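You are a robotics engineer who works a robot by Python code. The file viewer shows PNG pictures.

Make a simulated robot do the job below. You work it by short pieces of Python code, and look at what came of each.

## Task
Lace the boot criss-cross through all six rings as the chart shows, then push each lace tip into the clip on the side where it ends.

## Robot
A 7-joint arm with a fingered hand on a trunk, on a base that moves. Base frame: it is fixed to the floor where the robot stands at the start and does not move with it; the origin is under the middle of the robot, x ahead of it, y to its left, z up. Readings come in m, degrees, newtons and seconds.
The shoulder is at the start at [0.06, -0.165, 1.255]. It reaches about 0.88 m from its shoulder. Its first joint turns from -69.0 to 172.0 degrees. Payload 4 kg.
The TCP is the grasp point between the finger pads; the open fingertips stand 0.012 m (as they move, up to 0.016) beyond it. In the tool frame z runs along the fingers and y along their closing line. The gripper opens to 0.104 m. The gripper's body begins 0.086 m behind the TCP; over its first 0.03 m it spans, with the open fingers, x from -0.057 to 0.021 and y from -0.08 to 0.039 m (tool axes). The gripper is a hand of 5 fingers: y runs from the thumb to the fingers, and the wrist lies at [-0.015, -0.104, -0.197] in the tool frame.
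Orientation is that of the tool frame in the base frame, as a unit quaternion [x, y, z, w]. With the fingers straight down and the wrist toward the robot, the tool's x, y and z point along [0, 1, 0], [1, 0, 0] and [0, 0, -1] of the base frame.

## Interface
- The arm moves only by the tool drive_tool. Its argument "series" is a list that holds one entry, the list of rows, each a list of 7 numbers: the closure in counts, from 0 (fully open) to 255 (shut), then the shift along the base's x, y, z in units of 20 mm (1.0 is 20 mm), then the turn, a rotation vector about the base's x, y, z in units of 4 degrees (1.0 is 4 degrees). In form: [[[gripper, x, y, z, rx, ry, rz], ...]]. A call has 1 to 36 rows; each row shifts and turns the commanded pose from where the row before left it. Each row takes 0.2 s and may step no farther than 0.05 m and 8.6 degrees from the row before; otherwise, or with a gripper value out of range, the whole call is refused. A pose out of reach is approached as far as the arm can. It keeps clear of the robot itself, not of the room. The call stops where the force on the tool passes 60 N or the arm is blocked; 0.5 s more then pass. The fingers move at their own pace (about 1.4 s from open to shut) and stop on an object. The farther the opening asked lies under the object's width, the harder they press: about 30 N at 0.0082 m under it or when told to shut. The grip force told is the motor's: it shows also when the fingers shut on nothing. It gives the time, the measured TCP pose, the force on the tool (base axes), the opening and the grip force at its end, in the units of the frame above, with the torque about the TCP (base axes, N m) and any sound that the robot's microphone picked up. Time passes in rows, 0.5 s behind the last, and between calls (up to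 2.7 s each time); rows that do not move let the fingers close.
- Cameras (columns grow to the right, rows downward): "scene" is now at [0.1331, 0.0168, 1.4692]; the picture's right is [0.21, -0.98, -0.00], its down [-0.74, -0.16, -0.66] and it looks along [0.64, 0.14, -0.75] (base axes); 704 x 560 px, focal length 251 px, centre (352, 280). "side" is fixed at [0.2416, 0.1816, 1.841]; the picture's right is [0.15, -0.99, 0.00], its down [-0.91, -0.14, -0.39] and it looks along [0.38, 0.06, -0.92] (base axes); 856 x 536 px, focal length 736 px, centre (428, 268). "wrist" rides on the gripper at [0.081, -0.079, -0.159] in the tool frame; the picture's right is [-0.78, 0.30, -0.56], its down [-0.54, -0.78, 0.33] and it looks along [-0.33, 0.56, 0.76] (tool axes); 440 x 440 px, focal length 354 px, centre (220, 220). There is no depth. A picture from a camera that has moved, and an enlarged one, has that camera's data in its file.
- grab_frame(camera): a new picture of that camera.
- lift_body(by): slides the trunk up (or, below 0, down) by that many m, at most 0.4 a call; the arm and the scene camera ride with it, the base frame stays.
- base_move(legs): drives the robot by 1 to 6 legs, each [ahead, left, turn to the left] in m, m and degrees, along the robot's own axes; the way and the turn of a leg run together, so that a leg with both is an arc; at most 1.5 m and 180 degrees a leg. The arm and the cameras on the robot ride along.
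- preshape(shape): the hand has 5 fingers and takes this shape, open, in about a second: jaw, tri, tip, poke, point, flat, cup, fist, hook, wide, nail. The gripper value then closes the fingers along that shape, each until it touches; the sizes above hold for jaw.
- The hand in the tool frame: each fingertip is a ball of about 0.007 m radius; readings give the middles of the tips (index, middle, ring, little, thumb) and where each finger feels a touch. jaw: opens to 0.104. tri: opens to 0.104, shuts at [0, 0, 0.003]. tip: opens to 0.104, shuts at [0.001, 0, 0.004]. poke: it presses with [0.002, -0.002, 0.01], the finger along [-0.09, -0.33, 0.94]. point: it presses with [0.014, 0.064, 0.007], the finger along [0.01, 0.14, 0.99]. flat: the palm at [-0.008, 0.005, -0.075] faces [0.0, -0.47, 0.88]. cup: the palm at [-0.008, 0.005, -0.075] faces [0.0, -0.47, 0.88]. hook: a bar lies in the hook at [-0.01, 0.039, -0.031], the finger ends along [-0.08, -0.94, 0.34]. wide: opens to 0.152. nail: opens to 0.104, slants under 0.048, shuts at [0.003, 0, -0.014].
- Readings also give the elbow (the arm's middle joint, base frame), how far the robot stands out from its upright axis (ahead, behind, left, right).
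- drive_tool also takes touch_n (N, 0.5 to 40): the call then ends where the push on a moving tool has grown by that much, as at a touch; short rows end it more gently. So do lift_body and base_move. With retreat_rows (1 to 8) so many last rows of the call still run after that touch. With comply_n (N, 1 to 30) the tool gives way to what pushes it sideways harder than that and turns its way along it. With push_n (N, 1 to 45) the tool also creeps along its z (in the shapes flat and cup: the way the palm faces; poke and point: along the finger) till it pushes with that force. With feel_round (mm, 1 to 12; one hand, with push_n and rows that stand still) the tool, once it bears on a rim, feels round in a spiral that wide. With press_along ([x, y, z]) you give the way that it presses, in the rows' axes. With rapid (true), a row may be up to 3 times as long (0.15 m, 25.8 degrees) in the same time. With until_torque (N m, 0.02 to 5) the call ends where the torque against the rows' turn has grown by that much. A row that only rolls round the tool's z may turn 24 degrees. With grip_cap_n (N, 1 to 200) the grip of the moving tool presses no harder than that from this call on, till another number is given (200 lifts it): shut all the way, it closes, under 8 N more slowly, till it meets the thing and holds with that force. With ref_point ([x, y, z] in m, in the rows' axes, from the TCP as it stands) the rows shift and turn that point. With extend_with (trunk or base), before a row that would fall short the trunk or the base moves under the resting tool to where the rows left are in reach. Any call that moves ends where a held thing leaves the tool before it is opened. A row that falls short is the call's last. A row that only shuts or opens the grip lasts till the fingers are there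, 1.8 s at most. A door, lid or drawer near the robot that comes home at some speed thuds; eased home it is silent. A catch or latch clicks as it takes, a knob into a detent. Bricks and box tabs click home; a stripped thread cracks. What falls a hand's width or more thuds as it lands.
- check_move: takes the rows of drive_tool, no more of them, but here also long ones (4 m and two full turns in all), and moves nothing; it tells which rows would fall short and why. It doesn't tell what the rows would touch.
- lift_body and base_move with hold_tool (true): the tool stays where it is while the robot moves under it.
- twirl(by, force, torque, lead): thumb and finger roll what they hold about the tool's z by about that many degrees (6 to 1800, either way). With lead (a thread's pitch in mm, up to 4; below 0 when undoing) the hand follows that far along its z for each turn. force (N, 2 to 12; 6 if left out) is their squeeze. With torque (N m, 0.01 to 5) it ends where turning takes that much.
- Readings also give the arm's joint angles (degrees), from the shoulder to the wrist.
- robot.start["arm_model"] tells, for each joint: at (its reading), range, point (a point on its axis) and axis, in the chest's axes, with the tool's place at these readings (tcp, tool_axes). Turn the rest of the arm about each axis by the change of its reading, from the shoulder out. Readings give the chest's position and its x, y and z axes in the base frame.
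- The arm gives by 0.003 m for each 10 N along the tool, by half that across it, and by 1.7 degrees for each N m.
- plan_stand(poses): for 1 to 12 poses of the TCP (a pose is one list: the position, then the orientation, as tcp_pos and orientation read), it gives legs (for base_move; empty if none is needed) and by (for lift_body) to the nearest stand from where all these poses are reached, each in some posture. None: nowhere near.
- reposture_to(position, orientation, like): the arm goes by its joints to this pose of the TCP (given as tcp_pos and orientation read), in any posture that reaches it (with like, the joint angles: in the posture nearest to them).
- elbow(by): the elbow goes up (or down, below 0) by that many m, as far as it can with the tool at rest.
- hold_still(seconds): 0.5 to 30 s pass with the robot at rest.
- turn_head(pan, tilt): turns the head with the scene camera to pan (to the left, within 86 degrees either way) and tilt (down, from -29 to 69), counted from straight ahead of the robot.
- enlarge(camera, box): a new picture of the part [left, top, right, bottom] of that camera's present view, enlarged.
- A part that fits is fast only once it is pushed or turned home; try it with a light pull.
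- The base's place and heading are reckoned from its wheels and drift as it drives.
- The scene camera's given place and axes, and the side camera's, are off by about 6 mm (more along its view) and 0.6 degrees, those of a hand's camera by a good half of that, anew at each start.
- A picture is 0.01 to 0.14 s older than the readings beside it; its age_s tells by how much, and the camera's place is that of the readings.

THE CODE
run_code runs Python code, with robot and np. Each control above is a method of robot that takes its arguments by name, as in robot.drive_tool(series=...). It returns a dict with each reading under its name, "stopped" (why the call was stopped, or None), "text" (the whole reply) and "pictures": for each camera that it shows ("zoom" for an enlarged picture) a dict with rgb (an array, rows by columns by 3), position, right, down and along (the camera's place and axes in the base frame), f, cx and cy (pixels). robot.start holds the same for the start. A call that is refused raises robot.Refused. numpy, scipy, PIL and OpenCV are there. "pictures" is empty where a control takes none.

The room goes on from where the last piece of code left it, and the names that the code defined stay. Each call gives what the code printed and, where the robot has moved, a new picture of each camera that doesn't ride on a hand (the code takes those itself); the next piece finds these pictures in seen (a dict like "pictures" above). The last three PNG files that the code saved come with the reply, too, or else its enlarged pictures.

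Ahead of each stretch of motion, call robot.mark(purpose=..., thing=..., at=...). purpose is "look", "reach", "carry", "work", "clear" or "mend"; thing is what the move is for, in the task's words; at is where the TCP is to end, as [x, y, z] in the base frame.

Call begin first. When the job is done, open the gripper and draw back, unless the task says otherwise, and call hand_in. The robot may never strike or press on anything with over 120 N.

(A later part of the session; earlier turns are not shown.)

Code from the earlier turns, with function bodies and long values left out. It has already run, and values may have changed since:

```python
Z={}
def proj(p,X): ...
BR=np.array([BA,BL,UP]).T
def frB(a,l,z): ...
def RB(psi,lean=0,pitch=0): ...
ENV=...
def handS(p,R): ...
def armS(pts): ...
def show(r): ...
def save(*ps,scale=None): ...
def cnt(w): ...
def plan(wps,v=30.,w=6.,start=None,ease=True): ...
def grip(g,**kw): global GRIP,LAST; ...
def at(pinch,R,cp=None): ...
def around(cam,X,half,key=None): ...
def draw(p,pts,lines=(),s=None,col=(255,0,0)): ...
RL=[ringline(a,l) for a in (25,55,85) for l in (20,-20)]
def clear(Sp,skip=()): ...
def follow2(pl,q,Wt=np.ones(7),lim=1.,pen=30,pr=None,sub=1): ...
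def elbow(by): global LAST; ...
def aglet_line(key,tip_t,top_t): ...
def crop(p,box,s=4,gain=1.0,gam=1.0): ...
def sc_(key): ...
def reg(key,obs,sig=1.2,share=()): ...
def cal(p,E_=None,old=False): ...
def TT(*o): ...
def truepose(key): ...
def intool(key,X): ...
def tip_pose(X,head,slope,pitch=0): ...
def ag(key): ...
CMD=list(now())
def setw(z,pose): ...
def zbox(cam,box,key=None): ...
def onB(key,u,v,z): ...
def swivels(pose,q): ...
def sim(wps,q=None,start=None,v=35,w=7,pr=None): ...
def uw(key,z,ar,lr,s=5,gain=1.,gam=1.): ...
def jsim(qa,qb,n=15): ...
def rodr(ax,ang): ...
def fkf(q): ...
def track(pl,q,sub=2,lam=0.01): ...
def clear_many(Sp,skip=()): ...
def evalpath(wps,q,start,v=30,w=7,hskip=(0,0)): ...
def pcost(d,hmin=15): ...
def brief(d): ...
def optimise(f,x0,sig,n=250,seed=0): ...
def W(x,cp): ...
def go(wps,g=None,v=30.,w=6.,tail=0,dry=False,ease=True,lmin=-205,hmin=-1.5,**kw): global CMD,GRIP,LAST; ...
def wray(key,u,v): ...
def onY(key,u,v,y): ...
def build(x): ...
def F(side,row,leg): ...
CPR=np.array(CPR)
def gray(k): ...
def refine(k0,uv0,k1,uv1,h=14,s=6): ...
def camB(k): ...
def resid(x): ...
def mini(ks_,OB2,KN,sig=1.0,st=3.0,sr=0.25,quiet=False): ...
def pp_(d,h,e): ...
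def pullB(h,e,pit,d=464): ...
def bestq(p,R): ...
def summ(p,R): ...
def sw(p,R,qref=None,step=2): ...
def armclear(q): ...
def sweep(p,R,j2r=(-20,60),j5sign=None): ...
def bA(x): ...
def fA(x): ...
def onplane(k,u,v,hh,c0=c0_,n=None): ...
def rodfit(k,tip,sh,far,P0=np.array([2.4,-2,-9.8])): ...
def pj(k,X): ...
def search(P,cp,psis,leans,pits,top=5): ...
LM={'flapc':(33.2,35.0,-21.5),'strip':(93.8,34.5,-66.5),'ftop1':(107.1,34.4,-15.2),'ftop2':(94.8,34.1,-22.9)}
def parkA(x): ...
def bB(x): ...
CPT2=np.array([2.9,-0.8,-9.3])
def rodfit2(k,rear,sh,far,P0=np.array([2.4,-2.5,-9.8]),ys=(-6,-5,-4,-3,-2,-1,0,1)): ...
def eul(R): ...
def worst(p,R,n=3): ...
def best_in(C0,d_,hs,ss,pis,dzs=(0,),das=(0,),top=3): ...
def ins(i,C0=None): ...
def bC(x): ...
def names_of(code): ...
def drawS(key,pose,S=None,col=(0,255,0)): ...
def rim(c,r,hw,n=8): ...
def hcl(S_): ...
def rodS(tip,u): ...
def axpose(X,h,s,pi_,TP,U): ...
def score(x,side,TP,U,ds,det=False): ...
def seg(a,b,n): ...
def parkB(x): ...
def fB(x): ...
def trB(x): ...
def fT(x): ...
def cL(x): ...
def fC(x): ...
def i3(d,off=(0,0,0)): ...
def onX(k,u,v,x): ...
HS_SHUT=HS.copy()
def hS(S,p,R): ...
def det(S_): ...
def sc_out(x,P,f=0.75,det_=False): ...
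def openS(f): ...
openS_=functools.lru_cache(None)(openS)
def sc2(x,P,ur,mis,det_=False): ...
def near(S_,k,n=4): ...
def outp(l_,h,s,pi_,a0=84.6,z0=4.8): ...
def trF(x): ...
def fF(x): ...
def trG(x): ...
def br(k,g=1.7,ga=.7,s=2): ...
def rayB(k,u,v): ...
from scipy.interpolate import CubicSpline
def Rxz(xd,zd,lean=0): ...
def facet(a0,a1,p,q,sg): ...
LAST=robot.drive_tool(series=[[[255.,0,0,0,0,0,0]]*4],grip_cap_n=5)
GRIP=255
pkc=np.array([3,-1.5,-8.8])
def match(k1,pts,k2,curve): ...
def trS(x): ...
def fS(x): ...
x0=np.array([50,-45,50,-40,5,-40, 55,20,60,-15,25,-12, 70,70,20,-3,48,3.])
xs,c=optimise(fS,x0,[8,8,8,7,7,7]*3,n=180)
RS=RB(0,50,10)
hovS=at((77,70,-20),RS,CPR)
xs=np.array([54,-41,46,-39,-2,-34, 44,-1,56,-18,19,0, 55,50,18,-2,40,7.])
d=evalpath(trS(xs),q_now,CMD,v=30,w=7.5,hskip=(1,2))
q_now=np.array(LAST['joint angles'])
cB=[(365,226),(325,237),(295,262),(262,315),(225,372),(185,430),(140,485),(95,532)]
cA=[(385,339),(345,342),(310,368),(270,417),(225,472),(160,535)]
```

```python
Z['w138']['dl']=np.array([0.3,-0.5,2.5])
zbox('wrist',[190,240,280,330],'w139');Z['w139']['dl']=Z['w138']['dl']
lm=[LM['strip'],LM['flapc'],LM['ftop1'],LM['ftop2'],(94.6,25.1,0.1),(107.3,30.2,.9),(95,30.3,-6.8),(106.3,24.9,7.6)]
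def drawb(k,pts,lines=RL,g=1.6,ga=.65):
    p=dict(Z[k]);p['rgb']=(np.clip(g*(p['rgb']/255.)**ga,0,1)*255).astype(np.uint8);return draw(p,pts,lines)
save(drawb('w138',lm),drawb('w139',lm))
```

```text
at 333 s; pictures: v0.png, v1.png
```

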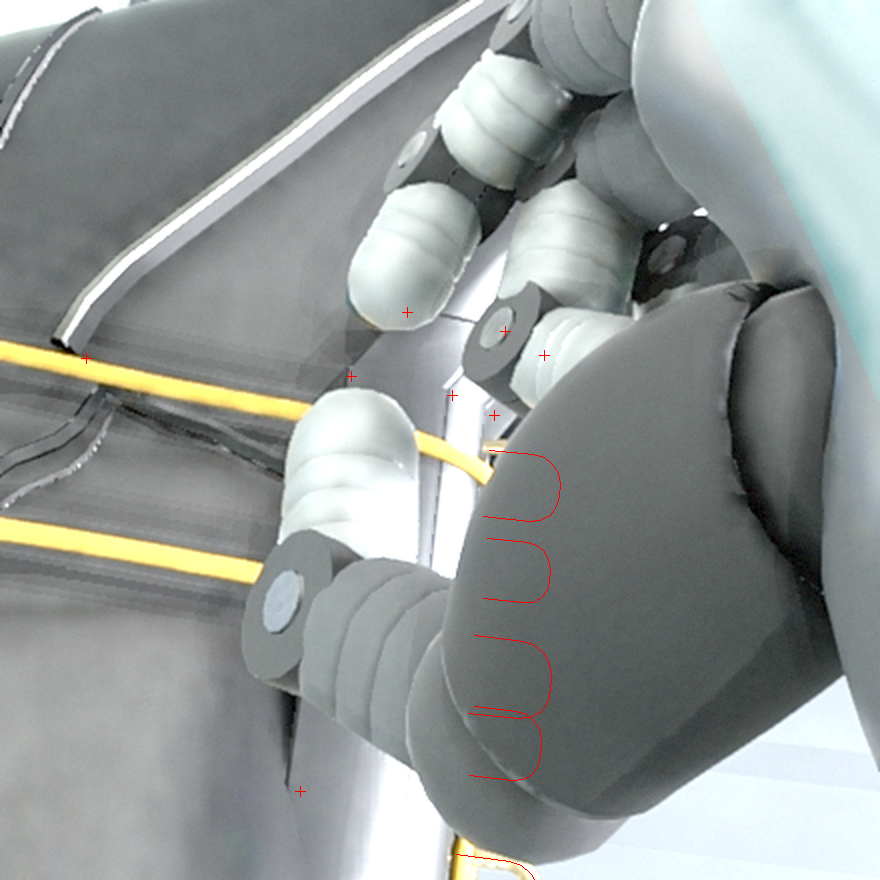

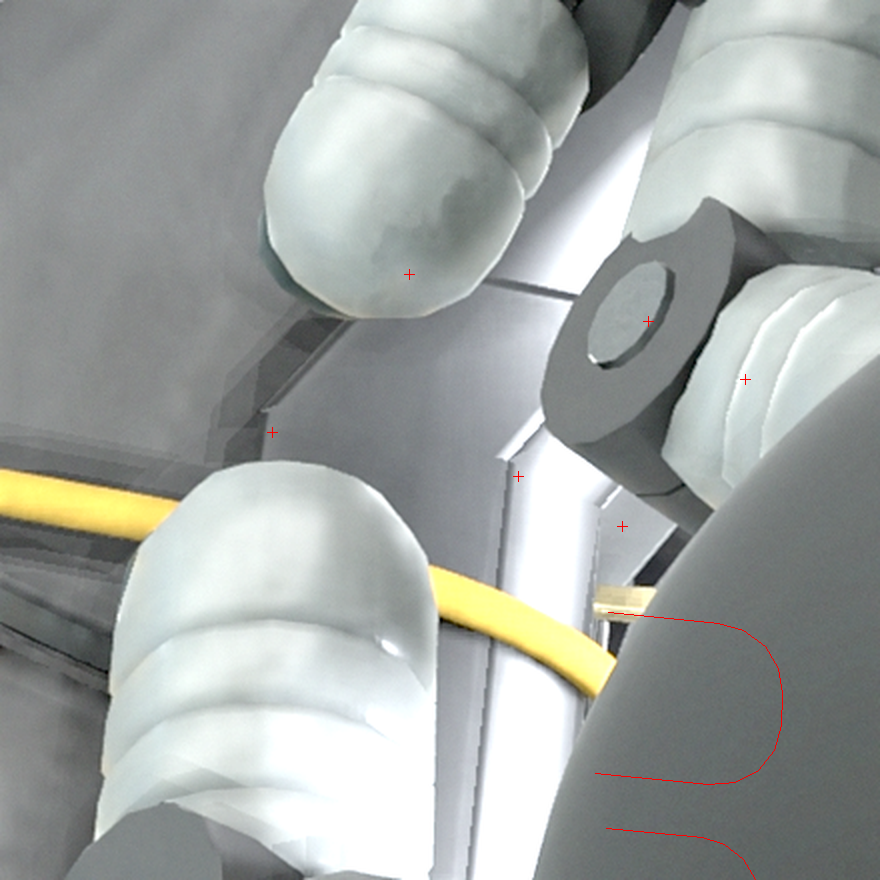

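```python
reg('w139',[(LM['ftop2'],(267,411)),((95,30.3,-6.8),(506,459)),((94.6,25.1,0.1),(602,507)),(F('L',3,'b'),(597,603))],sig=2.5,share=('w138',))
TB=match('w138',[(295,412),(240,402),(180,391),(110,374)],'d137',cB)
TA=match('w138',[(250,572),(180,562),(110,549)],'d137',cA)
p,R=truepose('w138');print(p+R@CPR)
u=TB[2]-TB[0];u/=np.linalg.norm(u);print(u,R.T@u)
PS=TB[1].copy()
for ln in (50,58,64):
    Rg=RB(-3,ln,8);g_=at(PS,Rg,CPR);print(ln,np.round(Rg.T@u,2),det(handS(*g_)),brief(evalpath([g_],q_now,CMD,v=10,w=5)))
```

```text
w139 shift [-1.87  1.68  3.58] res [-4.5  5.1 -0.1  1.2  6.7  1.9 -1.9 -8.3]
(295, 412) 0.13 2.5 [ 84.5  39.  -29.4]
(240, 402) 0.02 2.81 [ 84.6  40.6 -37.9]
(180, 391) 0.06 3.13 [ 84.7  42.3 -47.3]
(110, 374) 0.06 3.45 [ 85.8  43.9 -58.5]
(250, 572) 0.01 2.69 [ 58.2  41.3 -31.6]
(180, 562) 0.05 3.12 [ 57.5  44.4 -41.2]
(110, 549) 0.07 3.47 [ 57.5  46.9 -51. ]
[ 75.1322  71.6774 -16.4153]
[ 0.0121  0.1851 -0.9826] [ 0.8619 -0.1587  0.4816]
50 [ 0.86 -0.13  0.48] {'boot': 3.3, 'sideL': 4.9, 'rsideL': 2.9} {'hand': 3.0, 'arm': 52.0, 'el': -93.0, 'm': 10.0, 'err': 0.0, 'step': 1.0, 'L': 42.0, 'q': [60.0, 44.0, -86.0, 106.0, 3.0, -102.0, 50.0], 'elb': [-188.0, -93.0, 143.0], 'n': 6}
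58 [ 0.92 -0.13  0.36] {'boot': 4.1} {'hand': 4.0, 'arm': 42.0, 'el': -85.0, 'm': 8.0, 'err': 0.0, 'step': 2.0, 'L': 53.0, 'q': [60.0, 41.0, -89.0, 103.0, -1.0, -107.0, 47.0], 'elb': [-175.0, -77.0, 139.0], 'n': 5}
64 [ 0.96 -0.13  0.26] {'boot': 4.3} {'hand': 4.0, 'arm': 37.0, 'el': -84.0, 'm': 5.0, 'err': 0.0, 'step': 3.0, 'L': 64.0, 'q': [61.0, 38.0, -92.0, 100.0, -4.0, -110.0, 45.0], 'elb': [-167.0, -65.0, 136.0], 'n': 5}
at 333 s; pictures: none, as the robot has not moved
```

```python
Z['d138']['dl']=Z['d137']['dl']
for dl in (Z['w138']['dl'],np.array([0.35,-0.57,3.11])):
    X=CMD[0]+dl+CMD[1]@np.array([-7.7,-34.5,-22.5]);print(proj(cal(Z['d138']),frB(*X)))
CMD[0]=CMD[0]+np.array([-1.2,0.8,3.4])
RS=RB(-3,57,7);PS=np.array([84.6,40.4,-37]);CPS=np.array([3,-0.8,-11.0])
r=go([at(PS-RS[:,2]*11,RS,CPS),at(PS,RS,CPS)],v=5,w=3,hmin=1,tail=1,touch_n=3)
zbox('wrist',[140,220,290,370],'w140');around('side',np.array([80,40,-25.]),45,'d140')
save(br('w140',1.3,.7),Z['d140'])
```

```text
[295.3849 399.5028]
[304.7087 390.013 ]
rows 11 hand ((3.4, 'boot'), 9, 10) elbow l min -85 joint margin 7 err 0.0 arm (47.2, 'toe') end [  61.   41.  -89.  104.    0. -106.   47. -177.  -80.  141.]
t 335.3 stop None tcpB [ 87.6  26.5 -42.9] F [-0.8, 0.6, 0.4] w 0.0108 gf 0.1 q [60.4, 41.4, -88.1, 103.3, 0.0, -106.1, 46.4] elbow [-180.  -79.  140.] tips [0.0023, 0.0123, -0.0133] [0.0029, -0.0133, -0.0146] chestz 1.2523
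    joints allow a turn about the tool's z of: [20.0, -190.0]
read-cmd [ 2.33 -2.94 -2.6 ] [-0.04  0.14  0.  ]
at 335 s; pictures: scene, side, v0.png, v1.png
```

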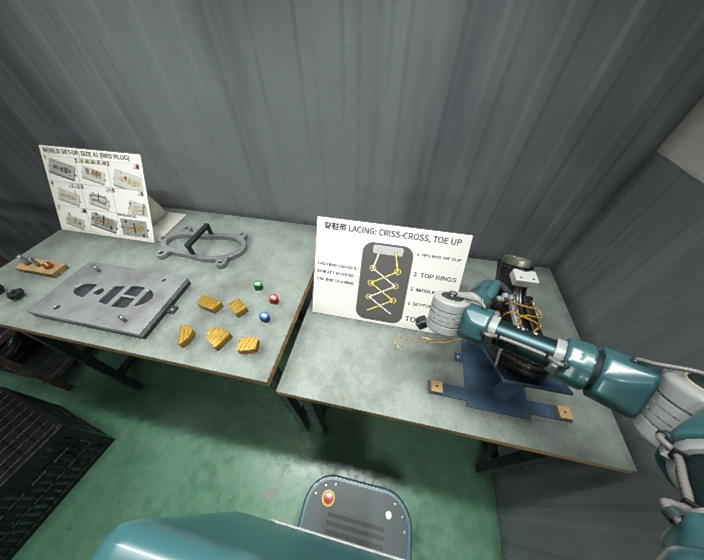

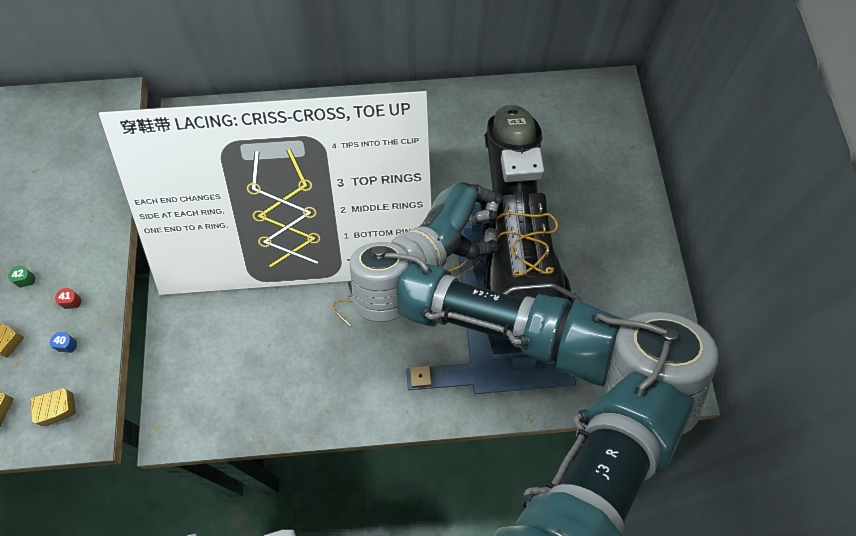

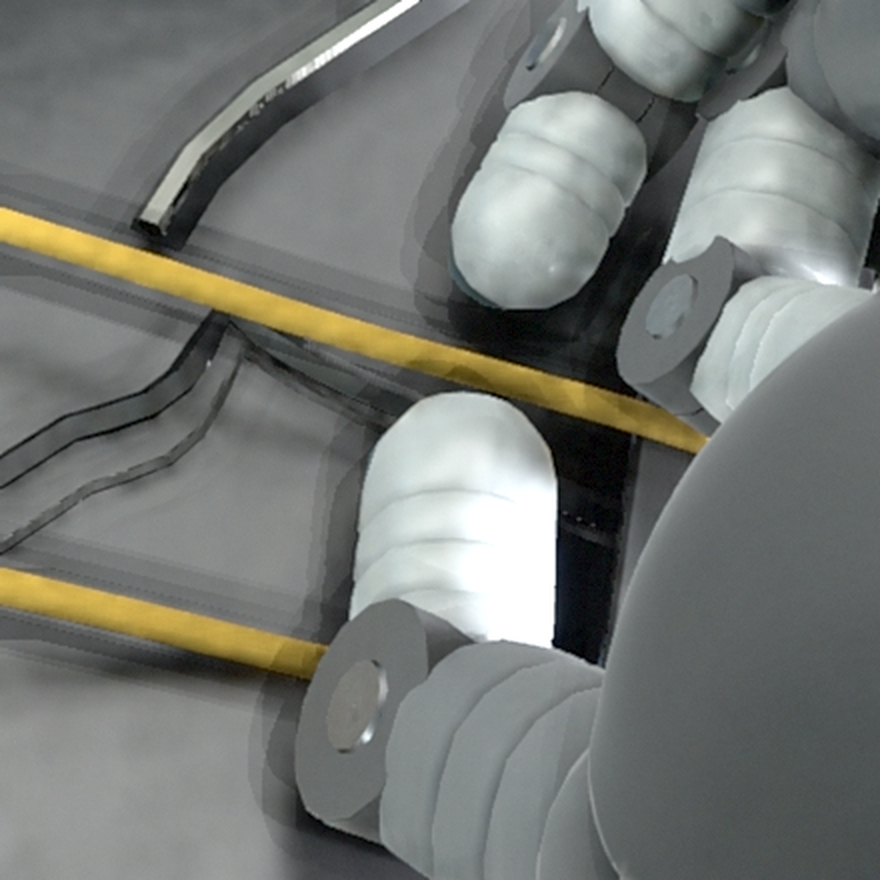

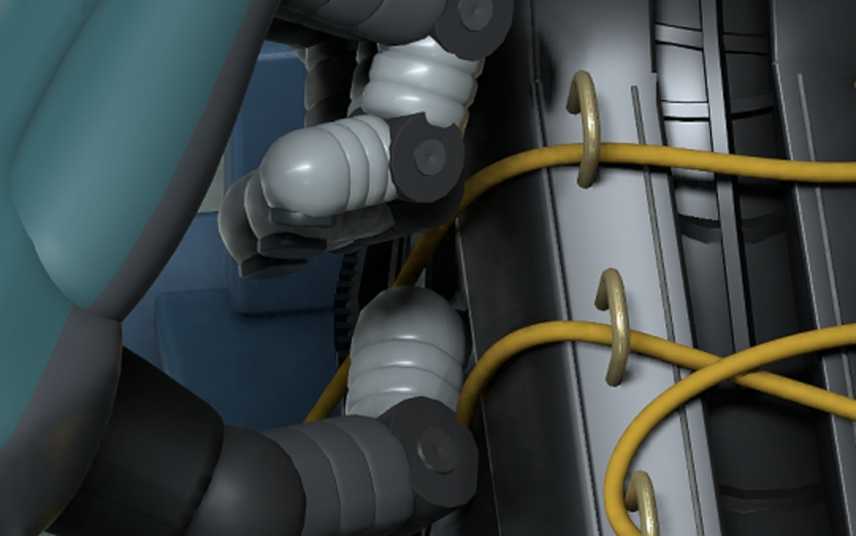

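```python
pc,Rc=CMD
reg('d140',[(pc+Rc@np.array([-7.7,-35,-22.3]),(436,450))],sig=6)
for uv in [(300,320),(440,362),(520,386),(600,410)]:
    o,d=rayB('w140',*uv);best=None
    cv=np.array([(480,182),(455,212),(428,245),(403,283),(360,350),(335,392),(312,420)],float);cs=CubicSpline(np.arange(len(cv)),cv)
    for t in np.linspace(0,6,200):
        o2,d2=rayB('d140',*cs(t));s=np.linalg.lstsq(np.stack([d,-d2],1),o2-o,rcond=None)[0];e=np.linalg.norm(o+d*s[0]-o2-d2*s[1])
        if best is None or e<best[0]: best=(e,t,o+d*s[0])
    print(uv,round(best[0],2),round(best[1],2),np.round(Rc.T@(best[2]-pc),1))
```

```text
d140 shift [-2.69  4.1  -1.8 ] res [-0.  0.]
(300, 320) 0.01 3.32 [18.6 -3.1 -7.5]
(440, 362) 0.01 2.62 [  6.6  -1.8 -12.4]
(520, 386) 0.02 1.93 [ -0.4  -1.1 -15. ]
(600, 410) 0.02 1.18 [ -7.7   0.  -17.2]
at 335 s; pictures: none, as the robot has not moved
```

```python
sh_=-Rc[:,2]*3.2;sh=BR@sh_/20
LAST=robot.drive_tool(series=[[[GRIP,*sh,0,0,0],[GRIP,0,0,0,0,0,0]]+[[255.,0,0,0,0,0,0]]*4],grip_cap_n=5);GRIP=255;show(LAST);HS=HS_SHUT
CMD[0]=pc+sh_
zbox('wrist',[140,220,290,370],'w141');around('side',np.array([80,40,-25.]),45,'d141')
save(br('w141',1.3,.7),Z['d141'])
```

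```text
t 337.5 stop None tcpB [ 87.6  28.8 -40.2] F [-0.6, -0.1, -0.3] w 0.0 gf 4.9 q [60.5, 41.1, -88.0, 103.3, 0.0, -106.4, 46.3] elbow [-179.  -79.  142.] tips [0.003, 0.004, -0.0132] [0.002, -0.0072, -0.0143] chestz 1.2523
    mean force: [0.06, 0.05, 0.2]
    joints allow a turn about the tool's z of: [20.0, -190.0]
at 338 s; pictures: scene, side, v0.png, v1.png
```

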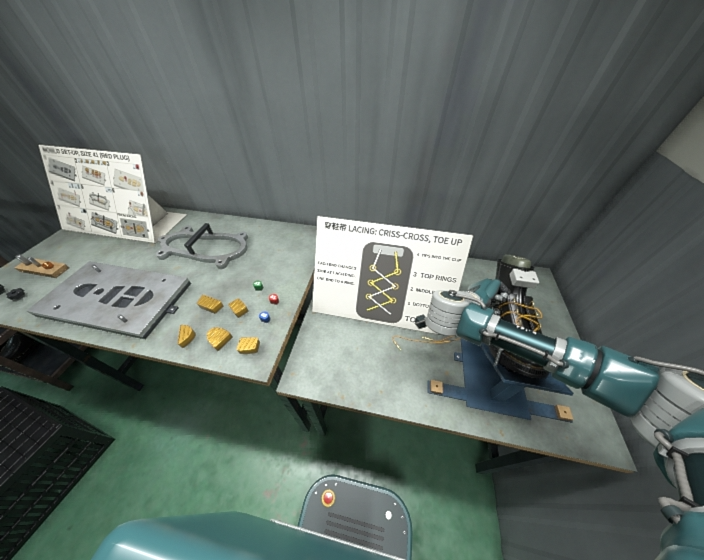

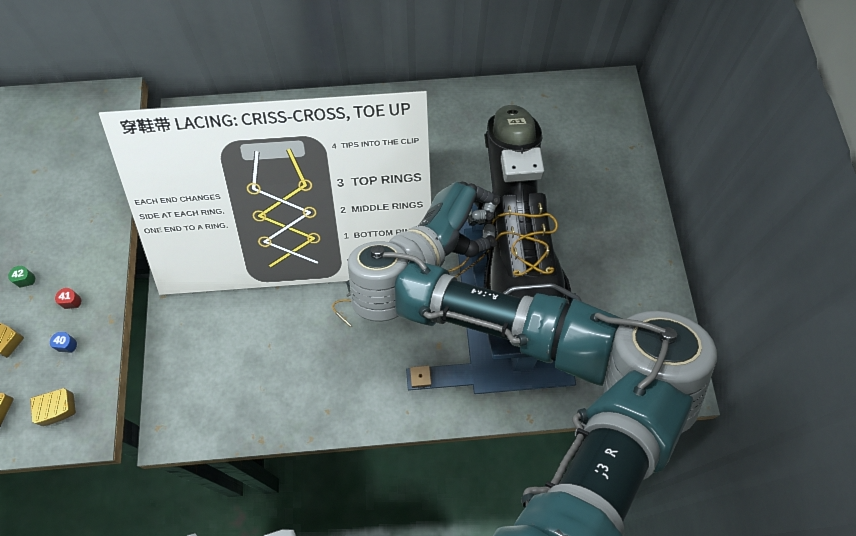

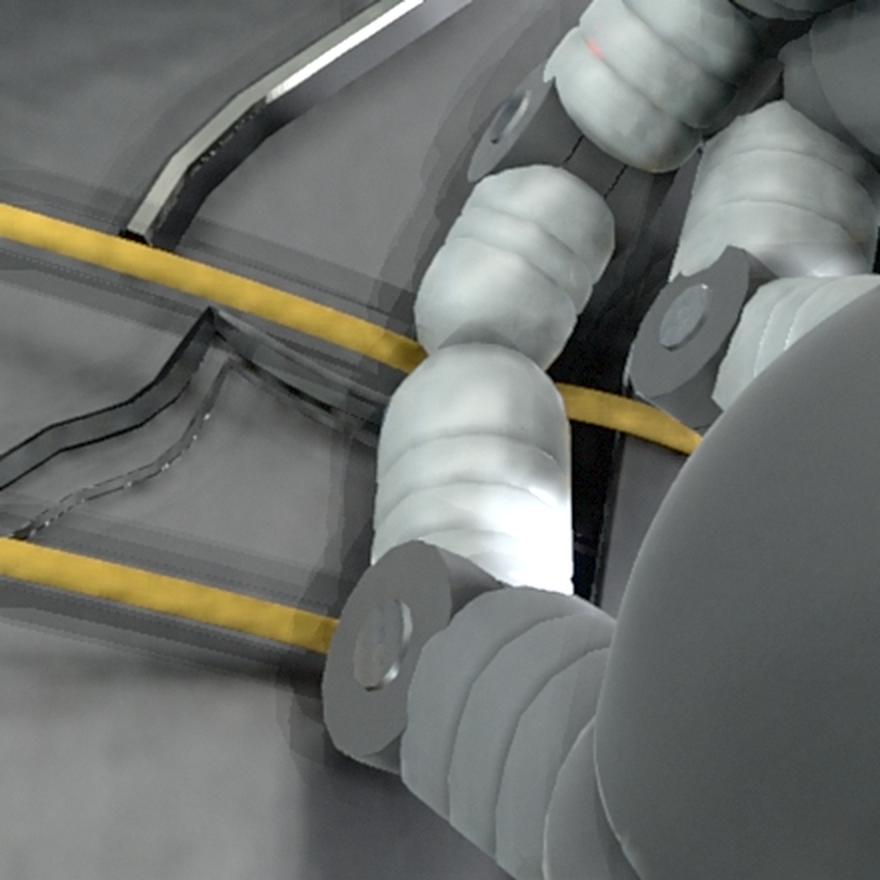

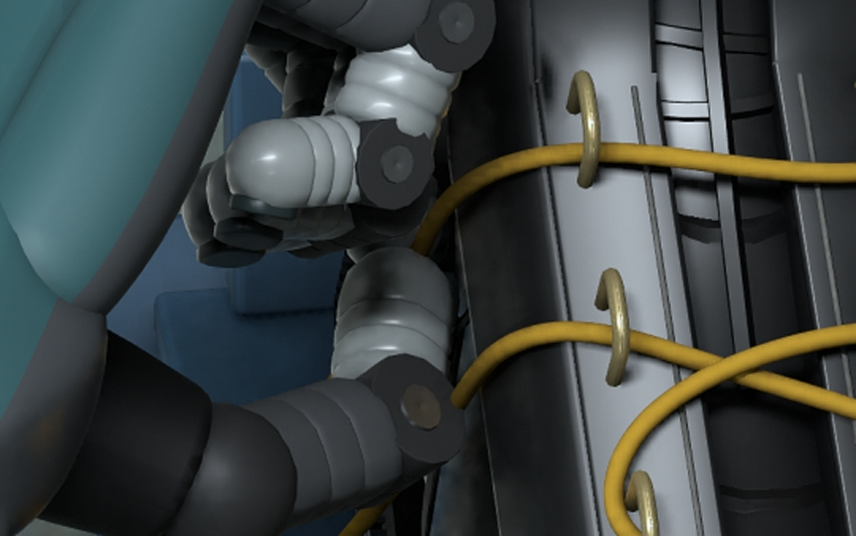

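```python
robot.mark(purpose="mend", thing="draw the slack snug through the left top ring", at=[float(x) for x in frB(78,135,-30)])
w=[at((83.5,62,-40),RB(-2,52,8),pkc),at((81,92,-38),RB(-1,40,9),pkc)]
r=go(w,v=8,w=4,hmin=1,tail=1)
zbox('wrist',[110,190,310,390],'w142');around('side',np.array([70,10,-10.]),70,'d142')
save(br('w142',1.3,.7),Z['d142'])
```

```text
rows 10 hand ((8.8, 'boot'), 0, 9) elbow l min -84 joint margin 8 err 0.0 arm (47.1, 'toe') end [  58.   42.  -82.  110.    6. -100.   54. -185.  -84.  134.]
t 339.8 stop None tcpB [ 86.2  80.6 -45.8] F [-1.0, -0.5, -0.3] w 0.0 gf 5.1 q [58.4, 42.2, -81.9, 109.7, 5.8, -99.4, 53.8] elbow [-185.  -80.  132.] tips [0.003, 0.004, -0.0132] [0.002, -0.0072, -0.0143] chestz 1.254
    joints allow a turn about the tool's z of: [30.0, -230.0]
read-cmd [ 3.11 -3.37 -3.33] [0.1  0.08 0.01]
at 340 s; pictures: scene, side, v0.png, v1.png
```

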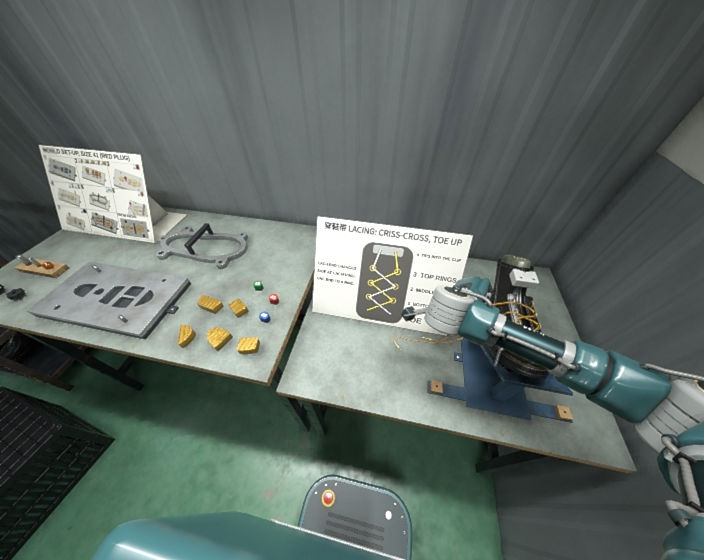

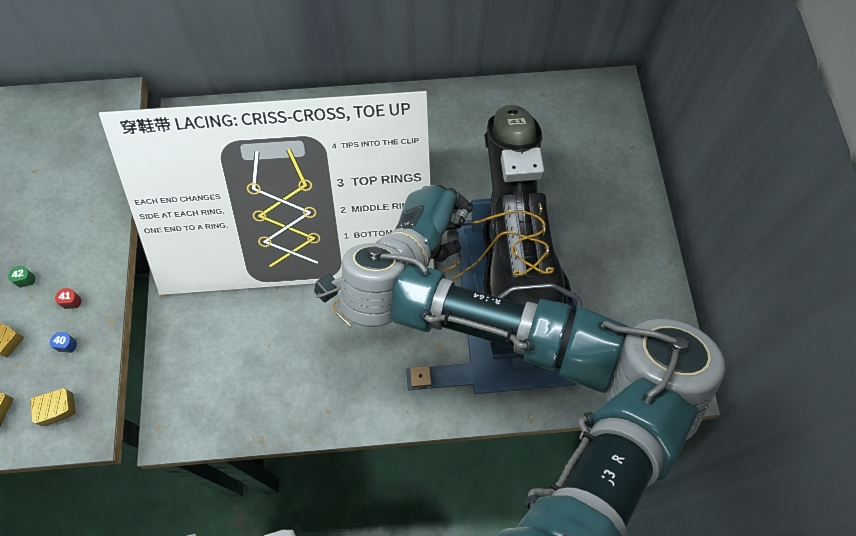

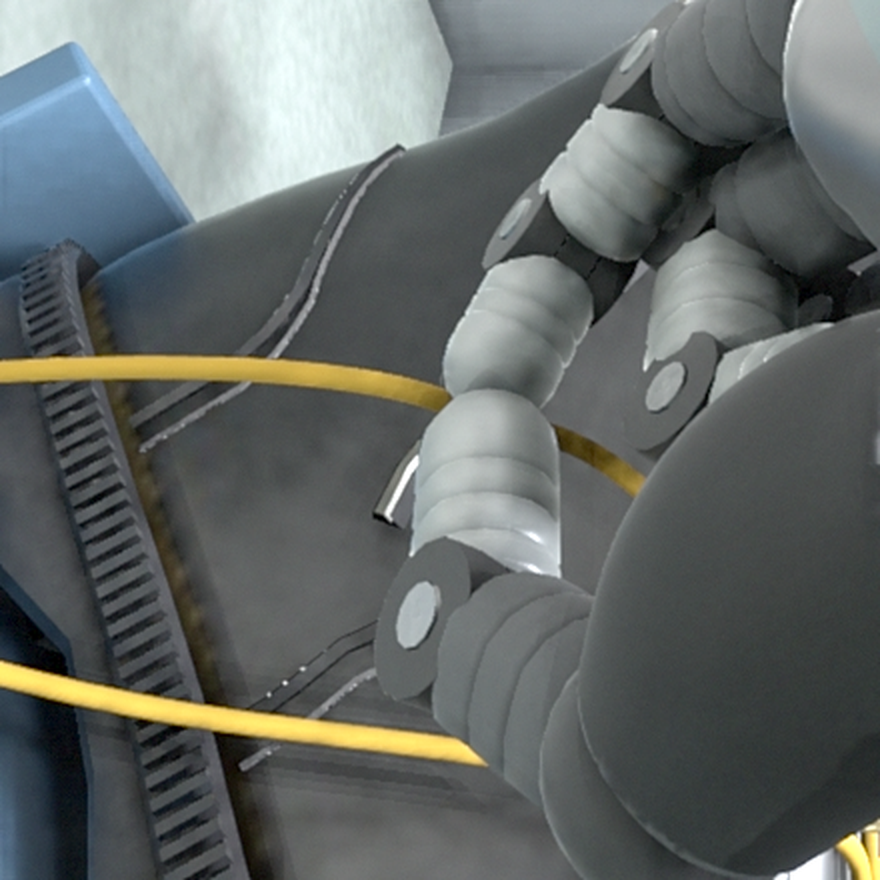

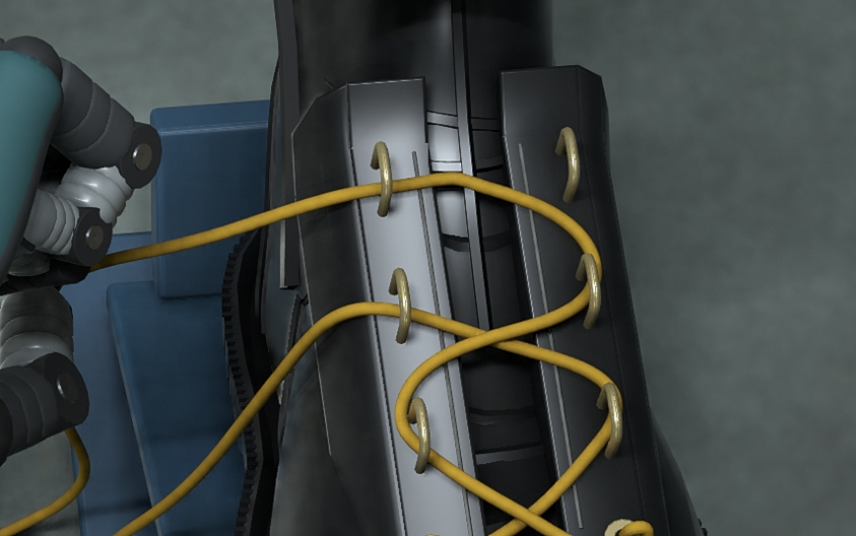

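```python
r=go([at((79,109,-39),RB(0,36,9),pkc)],v=4,w=4,hmin=1,tail=1)
zbox('wrist',[110,190,310,390],'w143');around('side',np.array([70,10,-10.]),70,'d143');around('side',(60,140,-170),110,'d143b')
save(br('w143',1.3,.7),Z['d143'],Z['d143b'])
```

```text
rows 7 hand ((41.5, 'shaft'), 0, 6) elbow l min -84 joint margin 15 err 0.0 arm (63.9, 'toe') end [  58.   42.  -81.  112.    7.  -98.   55. -185.  -84.  132.]
t 341.6 stop None tcpB [ 83.3  99.5 -47. ] F [0.1, -0.6, 0.3] w 0.0 gf 4.9 q [57.4, 41.8, -80.5, 111.1, 6.8, -98.0, 55.2] elbow [-188.  -81.  131.] tips [0.003, 0.004, -0.0132] [0.002, -0.0072, -0.0143] chestz 1.254
    joints allow a turn about the tool's z of: [30.0, -230.0]
read-cmd [ 2.03 -1.89 -2.99] [-0.12 -0.08 -0.22]
at 342 s; pictures: scene, side, v0.png, v1.png, v2.png
```

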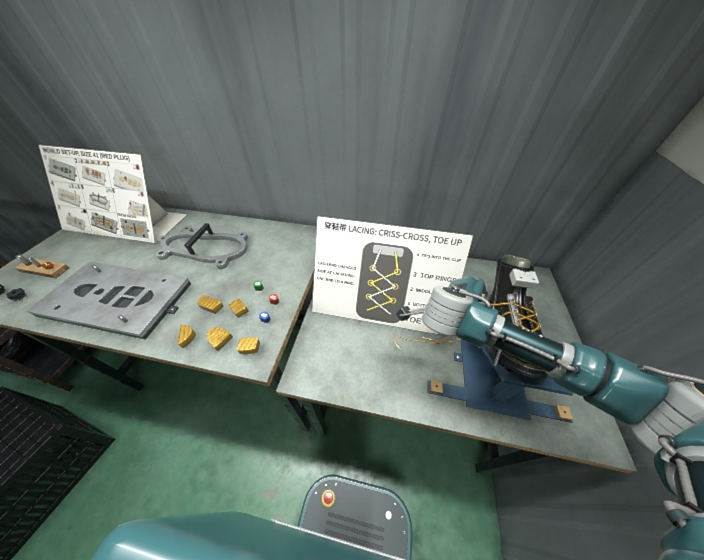

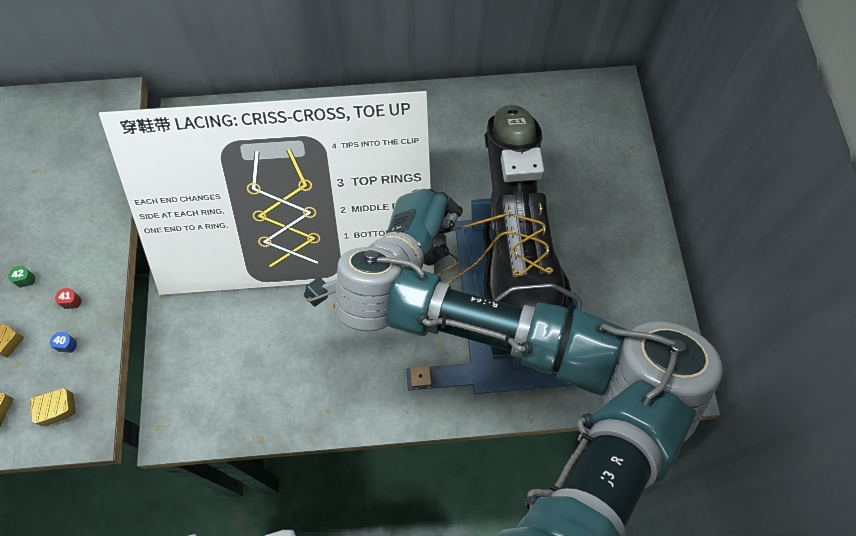

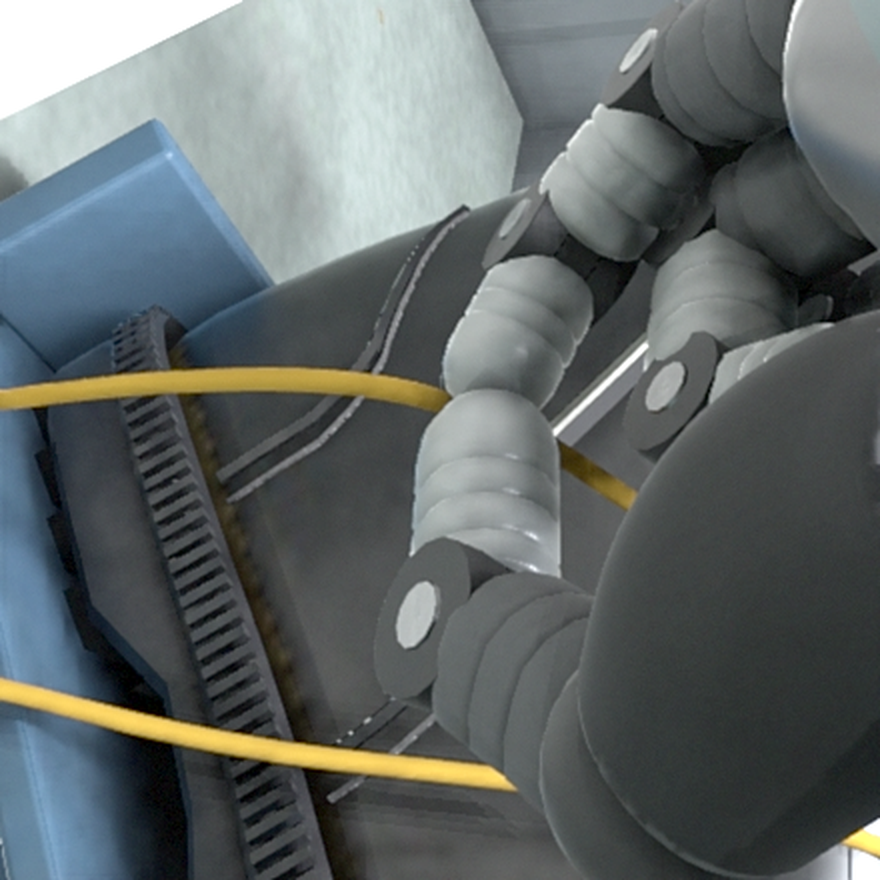

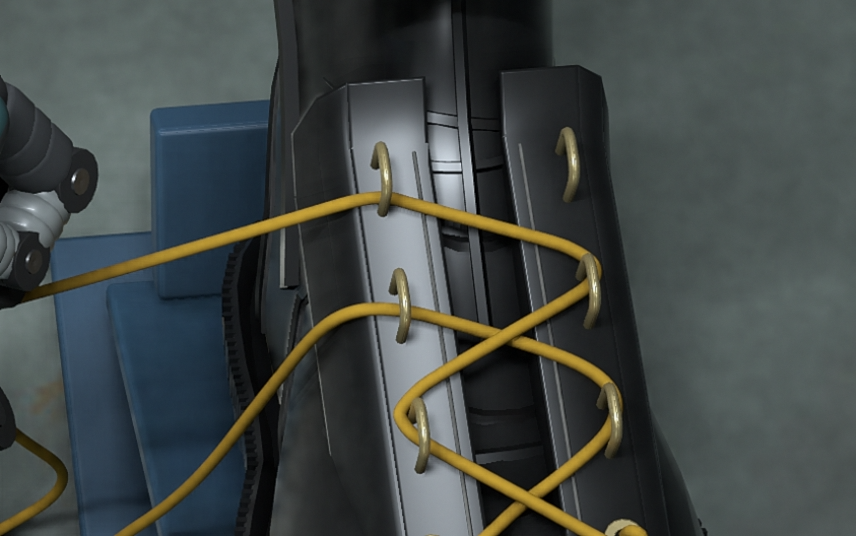

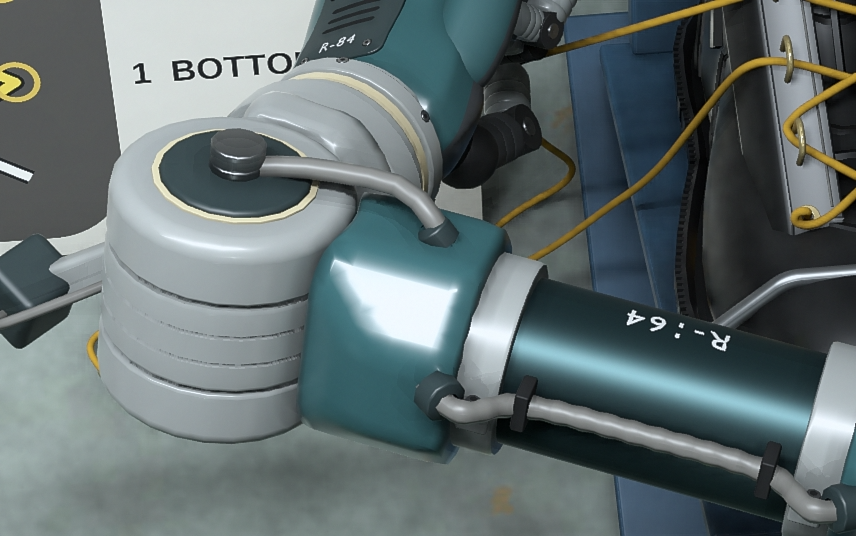

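```python
q_now=np.array(LAST['joint angles'])
w=[at((87,84,-66),RB(0,46,9),pkc)]
print(brief(evalpath(w,q_now,CMD,v=10,w=4)),clear(hS(openS_(0.9),*w[0])))
robot.mark(purpose="clear", thing="tail of the lace, hung back beside the boot", at=[float(x) for x in frB(*w[0][0])])
r=go(w,v=9,w=4,hmin=4)
r=grip(cnt(13));HS=openS_(1.1)
pc,Rc=CMD
r=go([(pc-Rc[:,2]*22+np.array([-3,0,4]),Rc)],v=9,w=4,hmin=2)
zbox('wrist',[0,0,440,440],'w144');around('side',np.array([70,10,-10.]),70,'d144')
save(Z['w144'],Z['d144'])
```

```text
{'hand': 35.0, 'arm': 40.0, 'el': -82.0, 'm': 15.0, 'err': 0.0, 'step': 2.0, 'L': 57.0, 'q': [57.0, 40.0, -86.0, 105.0, 1.0, -100.0, 53.0], 'elb': [-181.0, -73.0, 123.0], 'n': 6} (30.9, 'chart')
rows 6 hand ((34.8, 'chart'), 5, 6) elbow l min -82 joint margin 15 err 0.0 arm (41.2, 'toe') end [  57.   40.  -86.  105.    1. -100.   53. -181.  -73.  123.]
t 343.2 stop None tcpB [ 90.7  73.  -73.3] F [-0.5, -0.1, 0.4] w 0.0 gf 4.8 q [57.5, 39.9, -86.3, 104.7, 1.3, -99.3, 53.5] elbow [-184.  -72.  125.] tips [0.003, 0.004, -0.0132] [0.002, -0.0072, -0.0143] chestz 1.2534
    joints allow a turn about the tool's z of: [160.0, -230.0]
read-cmd [ 1.57 -2.58 -3.68] [0.03 0.3  0.01]
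t 344.4 stop None tcpB [ 90.7  73.5 -72.9] F [0.2, 0.7, 0.0] w 0.0138 gf 0.0 q [57.6, 39.9, -86.4, 104.7, 1.2, -99.3, 53.4] elbow [-184.  -72.  125.] tips [0.0038, 0.0136, -0.0136] [0.002, -0.0143, -0.0152] chestz 1.2534
    mean force: [0.13, 0.14, -0.19]
    joints allow a turn about the tool's z of: [160.0, -230.0]
rows 5 hand ((31.6, 'chart'), 0, 5) elbow l min -72 joint margin 11 err 0.0 arm (40.5, 'toe') end [  59.   39.  -86.  107.    2. -104.   53. -172.  -66.  128.]
t 345.7 stop None tcpB [ 86.1  88.8 -54.1] F [0.4, -0.4, -0.1] w 0.0138 gf 0.1 q [58.6, 38.6, -85.3, 107.0, 2.1, -103.0, 52.0] elbow [-172.  -66.  129.] tips [0.0038, 0.0136, -0.0136] [0.002, -0.0143, -0.0152] chestz 1.2534
    joints allow a turn about the tool's z of: [110.0, -230.0]
read-cmd [ 2.4  -2.6  -3.57] [0.04 0.19 0.14]
at 346 s; pictures: scene, side, v0.png, v1.png
```

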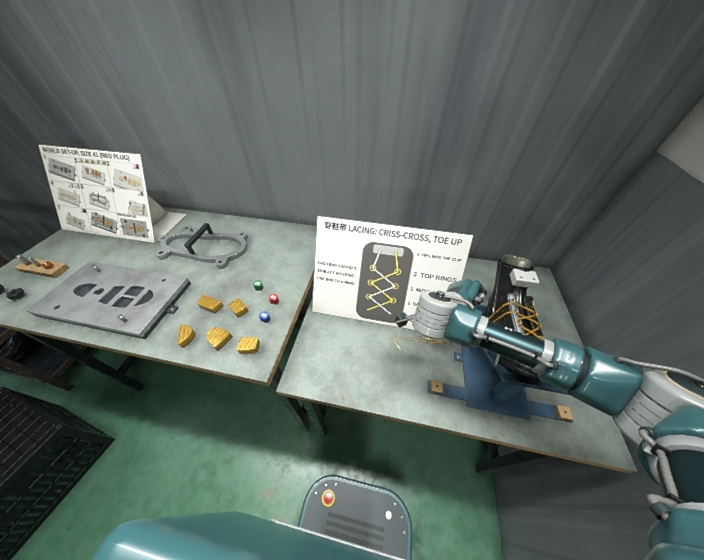

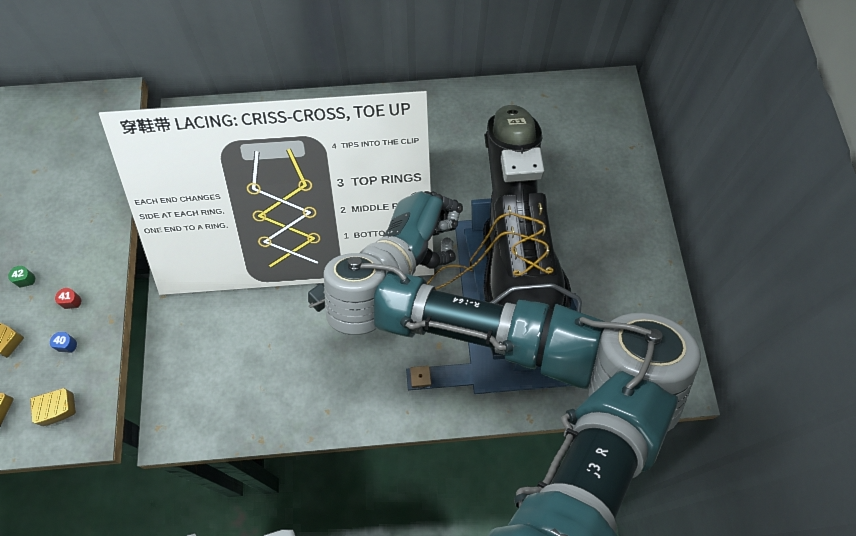

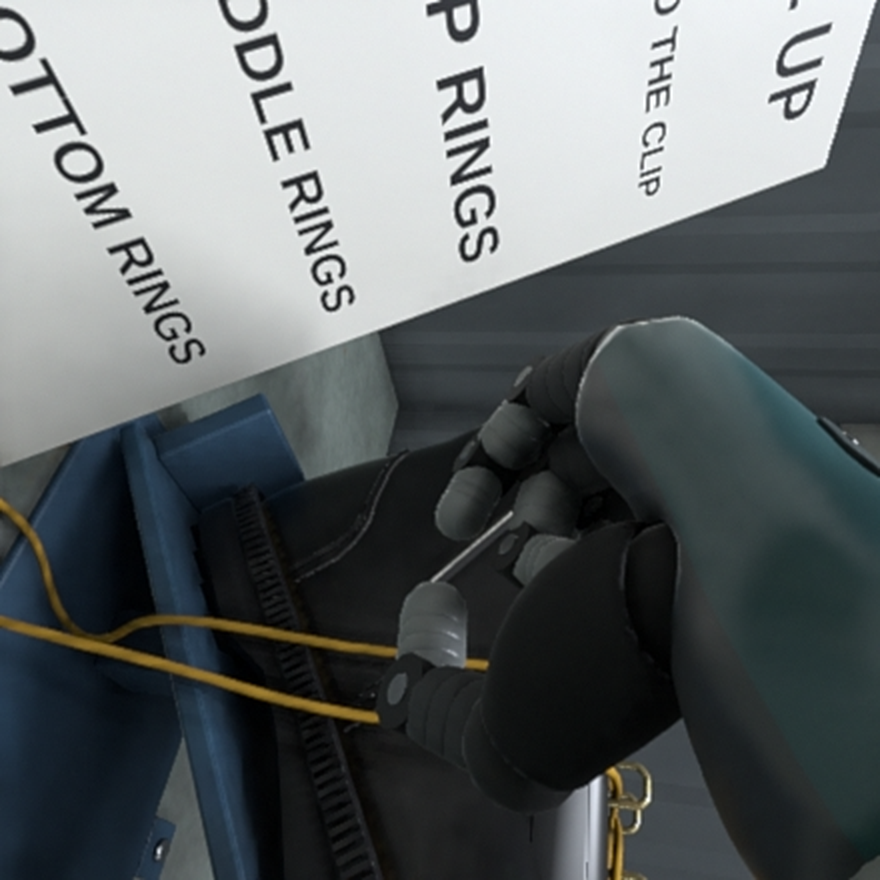

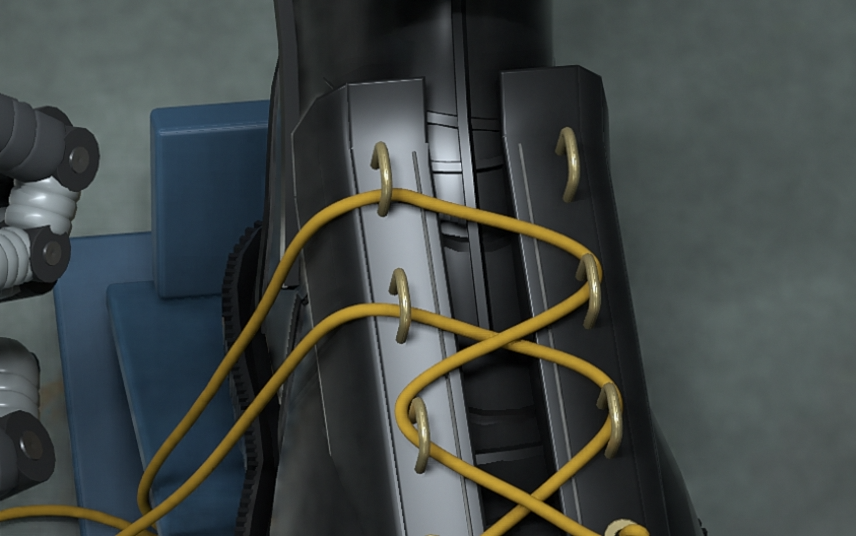

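```python
CMD[0]=CMD[0]+np.array([1.5,-1.5,-3.0])
q_now=np.array(LAST['joint angles'])
PA=np.array([36.8,266.5,-198.8]);RpA=RB(-42,0,2);hovA=at(PA+[0,0,14],RpA,CPT2)
w=[at((58,185,-70),RB(-20,25,6),CPT2),at(PA+[2,-8,52],RB(-38,4,2),CPT2),hovA]
d=evalpath(w,q_now,CMD,v=28,w=7);print(brief(d));print(np.round(d['o'][::2]))
pl=plan(w,28,7,start=tuple(CMD));print([clear(handS(p,R)) for p,R in zip(pl[0],pl[1])][::2]);print([clear(armS(x),('wall',)) for x in track(pl,q_now)[1][::2]])
```

```text
{'hand': 14.0, 'arm': 34.0, 'el': -60.0, 'm': 2.0, 'err': 0.0, 'step': 6.0, 'L': 369.0, 'q': [36.0, 18.0, -68.0, 93.0, 1.0, -101.0, 101.0], 'elb': [-211.0, 46.0, 8.0], 'n': 11}
[[  58.   37.  -84.  107.    3. -105.   54. -170.  -60.  122.   10.    0.]
 [  55.   32.  -79.  105.    7. -110.   62. -163.  -32.  102.    5.    0.]
 [  51.   26.  -73.  103.    9. -113.   72. -164.   -4.   78.    2.    0.]
 [  45.   22.  -70.  100.    7. -111.   84. -176.   23.   48.    4.    0.]
 [  39.   19.  -68.   97.    4. -105.   96. -198.   38.   21.   10.    0.]
 [  36.   18.  -68.   93.    1. -101.  101. -211.   46.    8.   14.    0.]]
[(43.8, 'chart'), (50.5, 'chart'), (52.8, 'chart'), (48.3, 'chart'), (34.5, 'chart'), (13.5, 'table')]
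[(50.6, 'toe'), (47.4, 'toe'), (39.4, 'toe'), (29.1, 'toe'), (28.4, 'plate'), (32.9, 'plate')]
at 346 s; pictures: none, as the robot has not moved
```

```python
w=[at((60,175,-70),RB(-8,18,11),CPT2),at(PA+[3,-10,52],RB(-33,2,5),CPT2),hovA]
d=evalpath(w,q_now,CMD,v=28,w=7);print(brief(d));assert d['m']>7 and d['arm']>12
robot.mark(purpose="reach", thing="the other lace tip, lying on the table on the left, by its rear end", at=[float(v) for v in frB(*at(PA,RpA,CPT2)[0])])
r=go(w,v=28,w=7,tail=1,hmin=6)
q_now=np.array(LAST['joint angles']); print(armclear(q_now))
p3=zbox('wrist',[150,190,330,370],'w145');around('scene',(60,130,-190),50,'s145');around('side',(60,130,-170),110,'d145')
save(p3,Z['s145'],Z['d145'])
```

```text
{'hand': 14.0, 'arm': 36.0, 'el': -66.0, 'm': 12.0, 'err': 0.0, 'step': 5.0, 'L': 376.0, 'q': [36.0, 18.0, -70.0, 93.0, 2.0, -101.0, 102.0], 'elb': [-208.0, 44.0, 11.0], 'n': 12}
rows 13 hand ((13.5, 'table'), 11, 12) elbow l min -66 joint margin 12 err 0.2 arm (30.2, 'plate') end [  36.   18.  -70.   93.    2. -101.  102. -208.   44.   11.]
t 348.7 stop None tcpB [  34.8  266.1 -195. ] F [-0.1, 1.0, 0.3] w 0.0138 gf 0.2 q [36.5, 17.6, -69.6, 92.5, 2.1, -100.7, 102.2] elbow [-210.   44.   11.] tips [0.0038, 0.0136, -0.0136] [0.002, -0.0143, -0.0152] chestz 1.2538
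    joints allow a turn about the tool's z of: [30.0, -100.0]
read-cmd [-0.94  2.54 -0.98] [0.07 0.14 0.06]
(31.2, 'plate')
at 349 s; pictures: scene, side, v0.png, v1.png, v2.png
```

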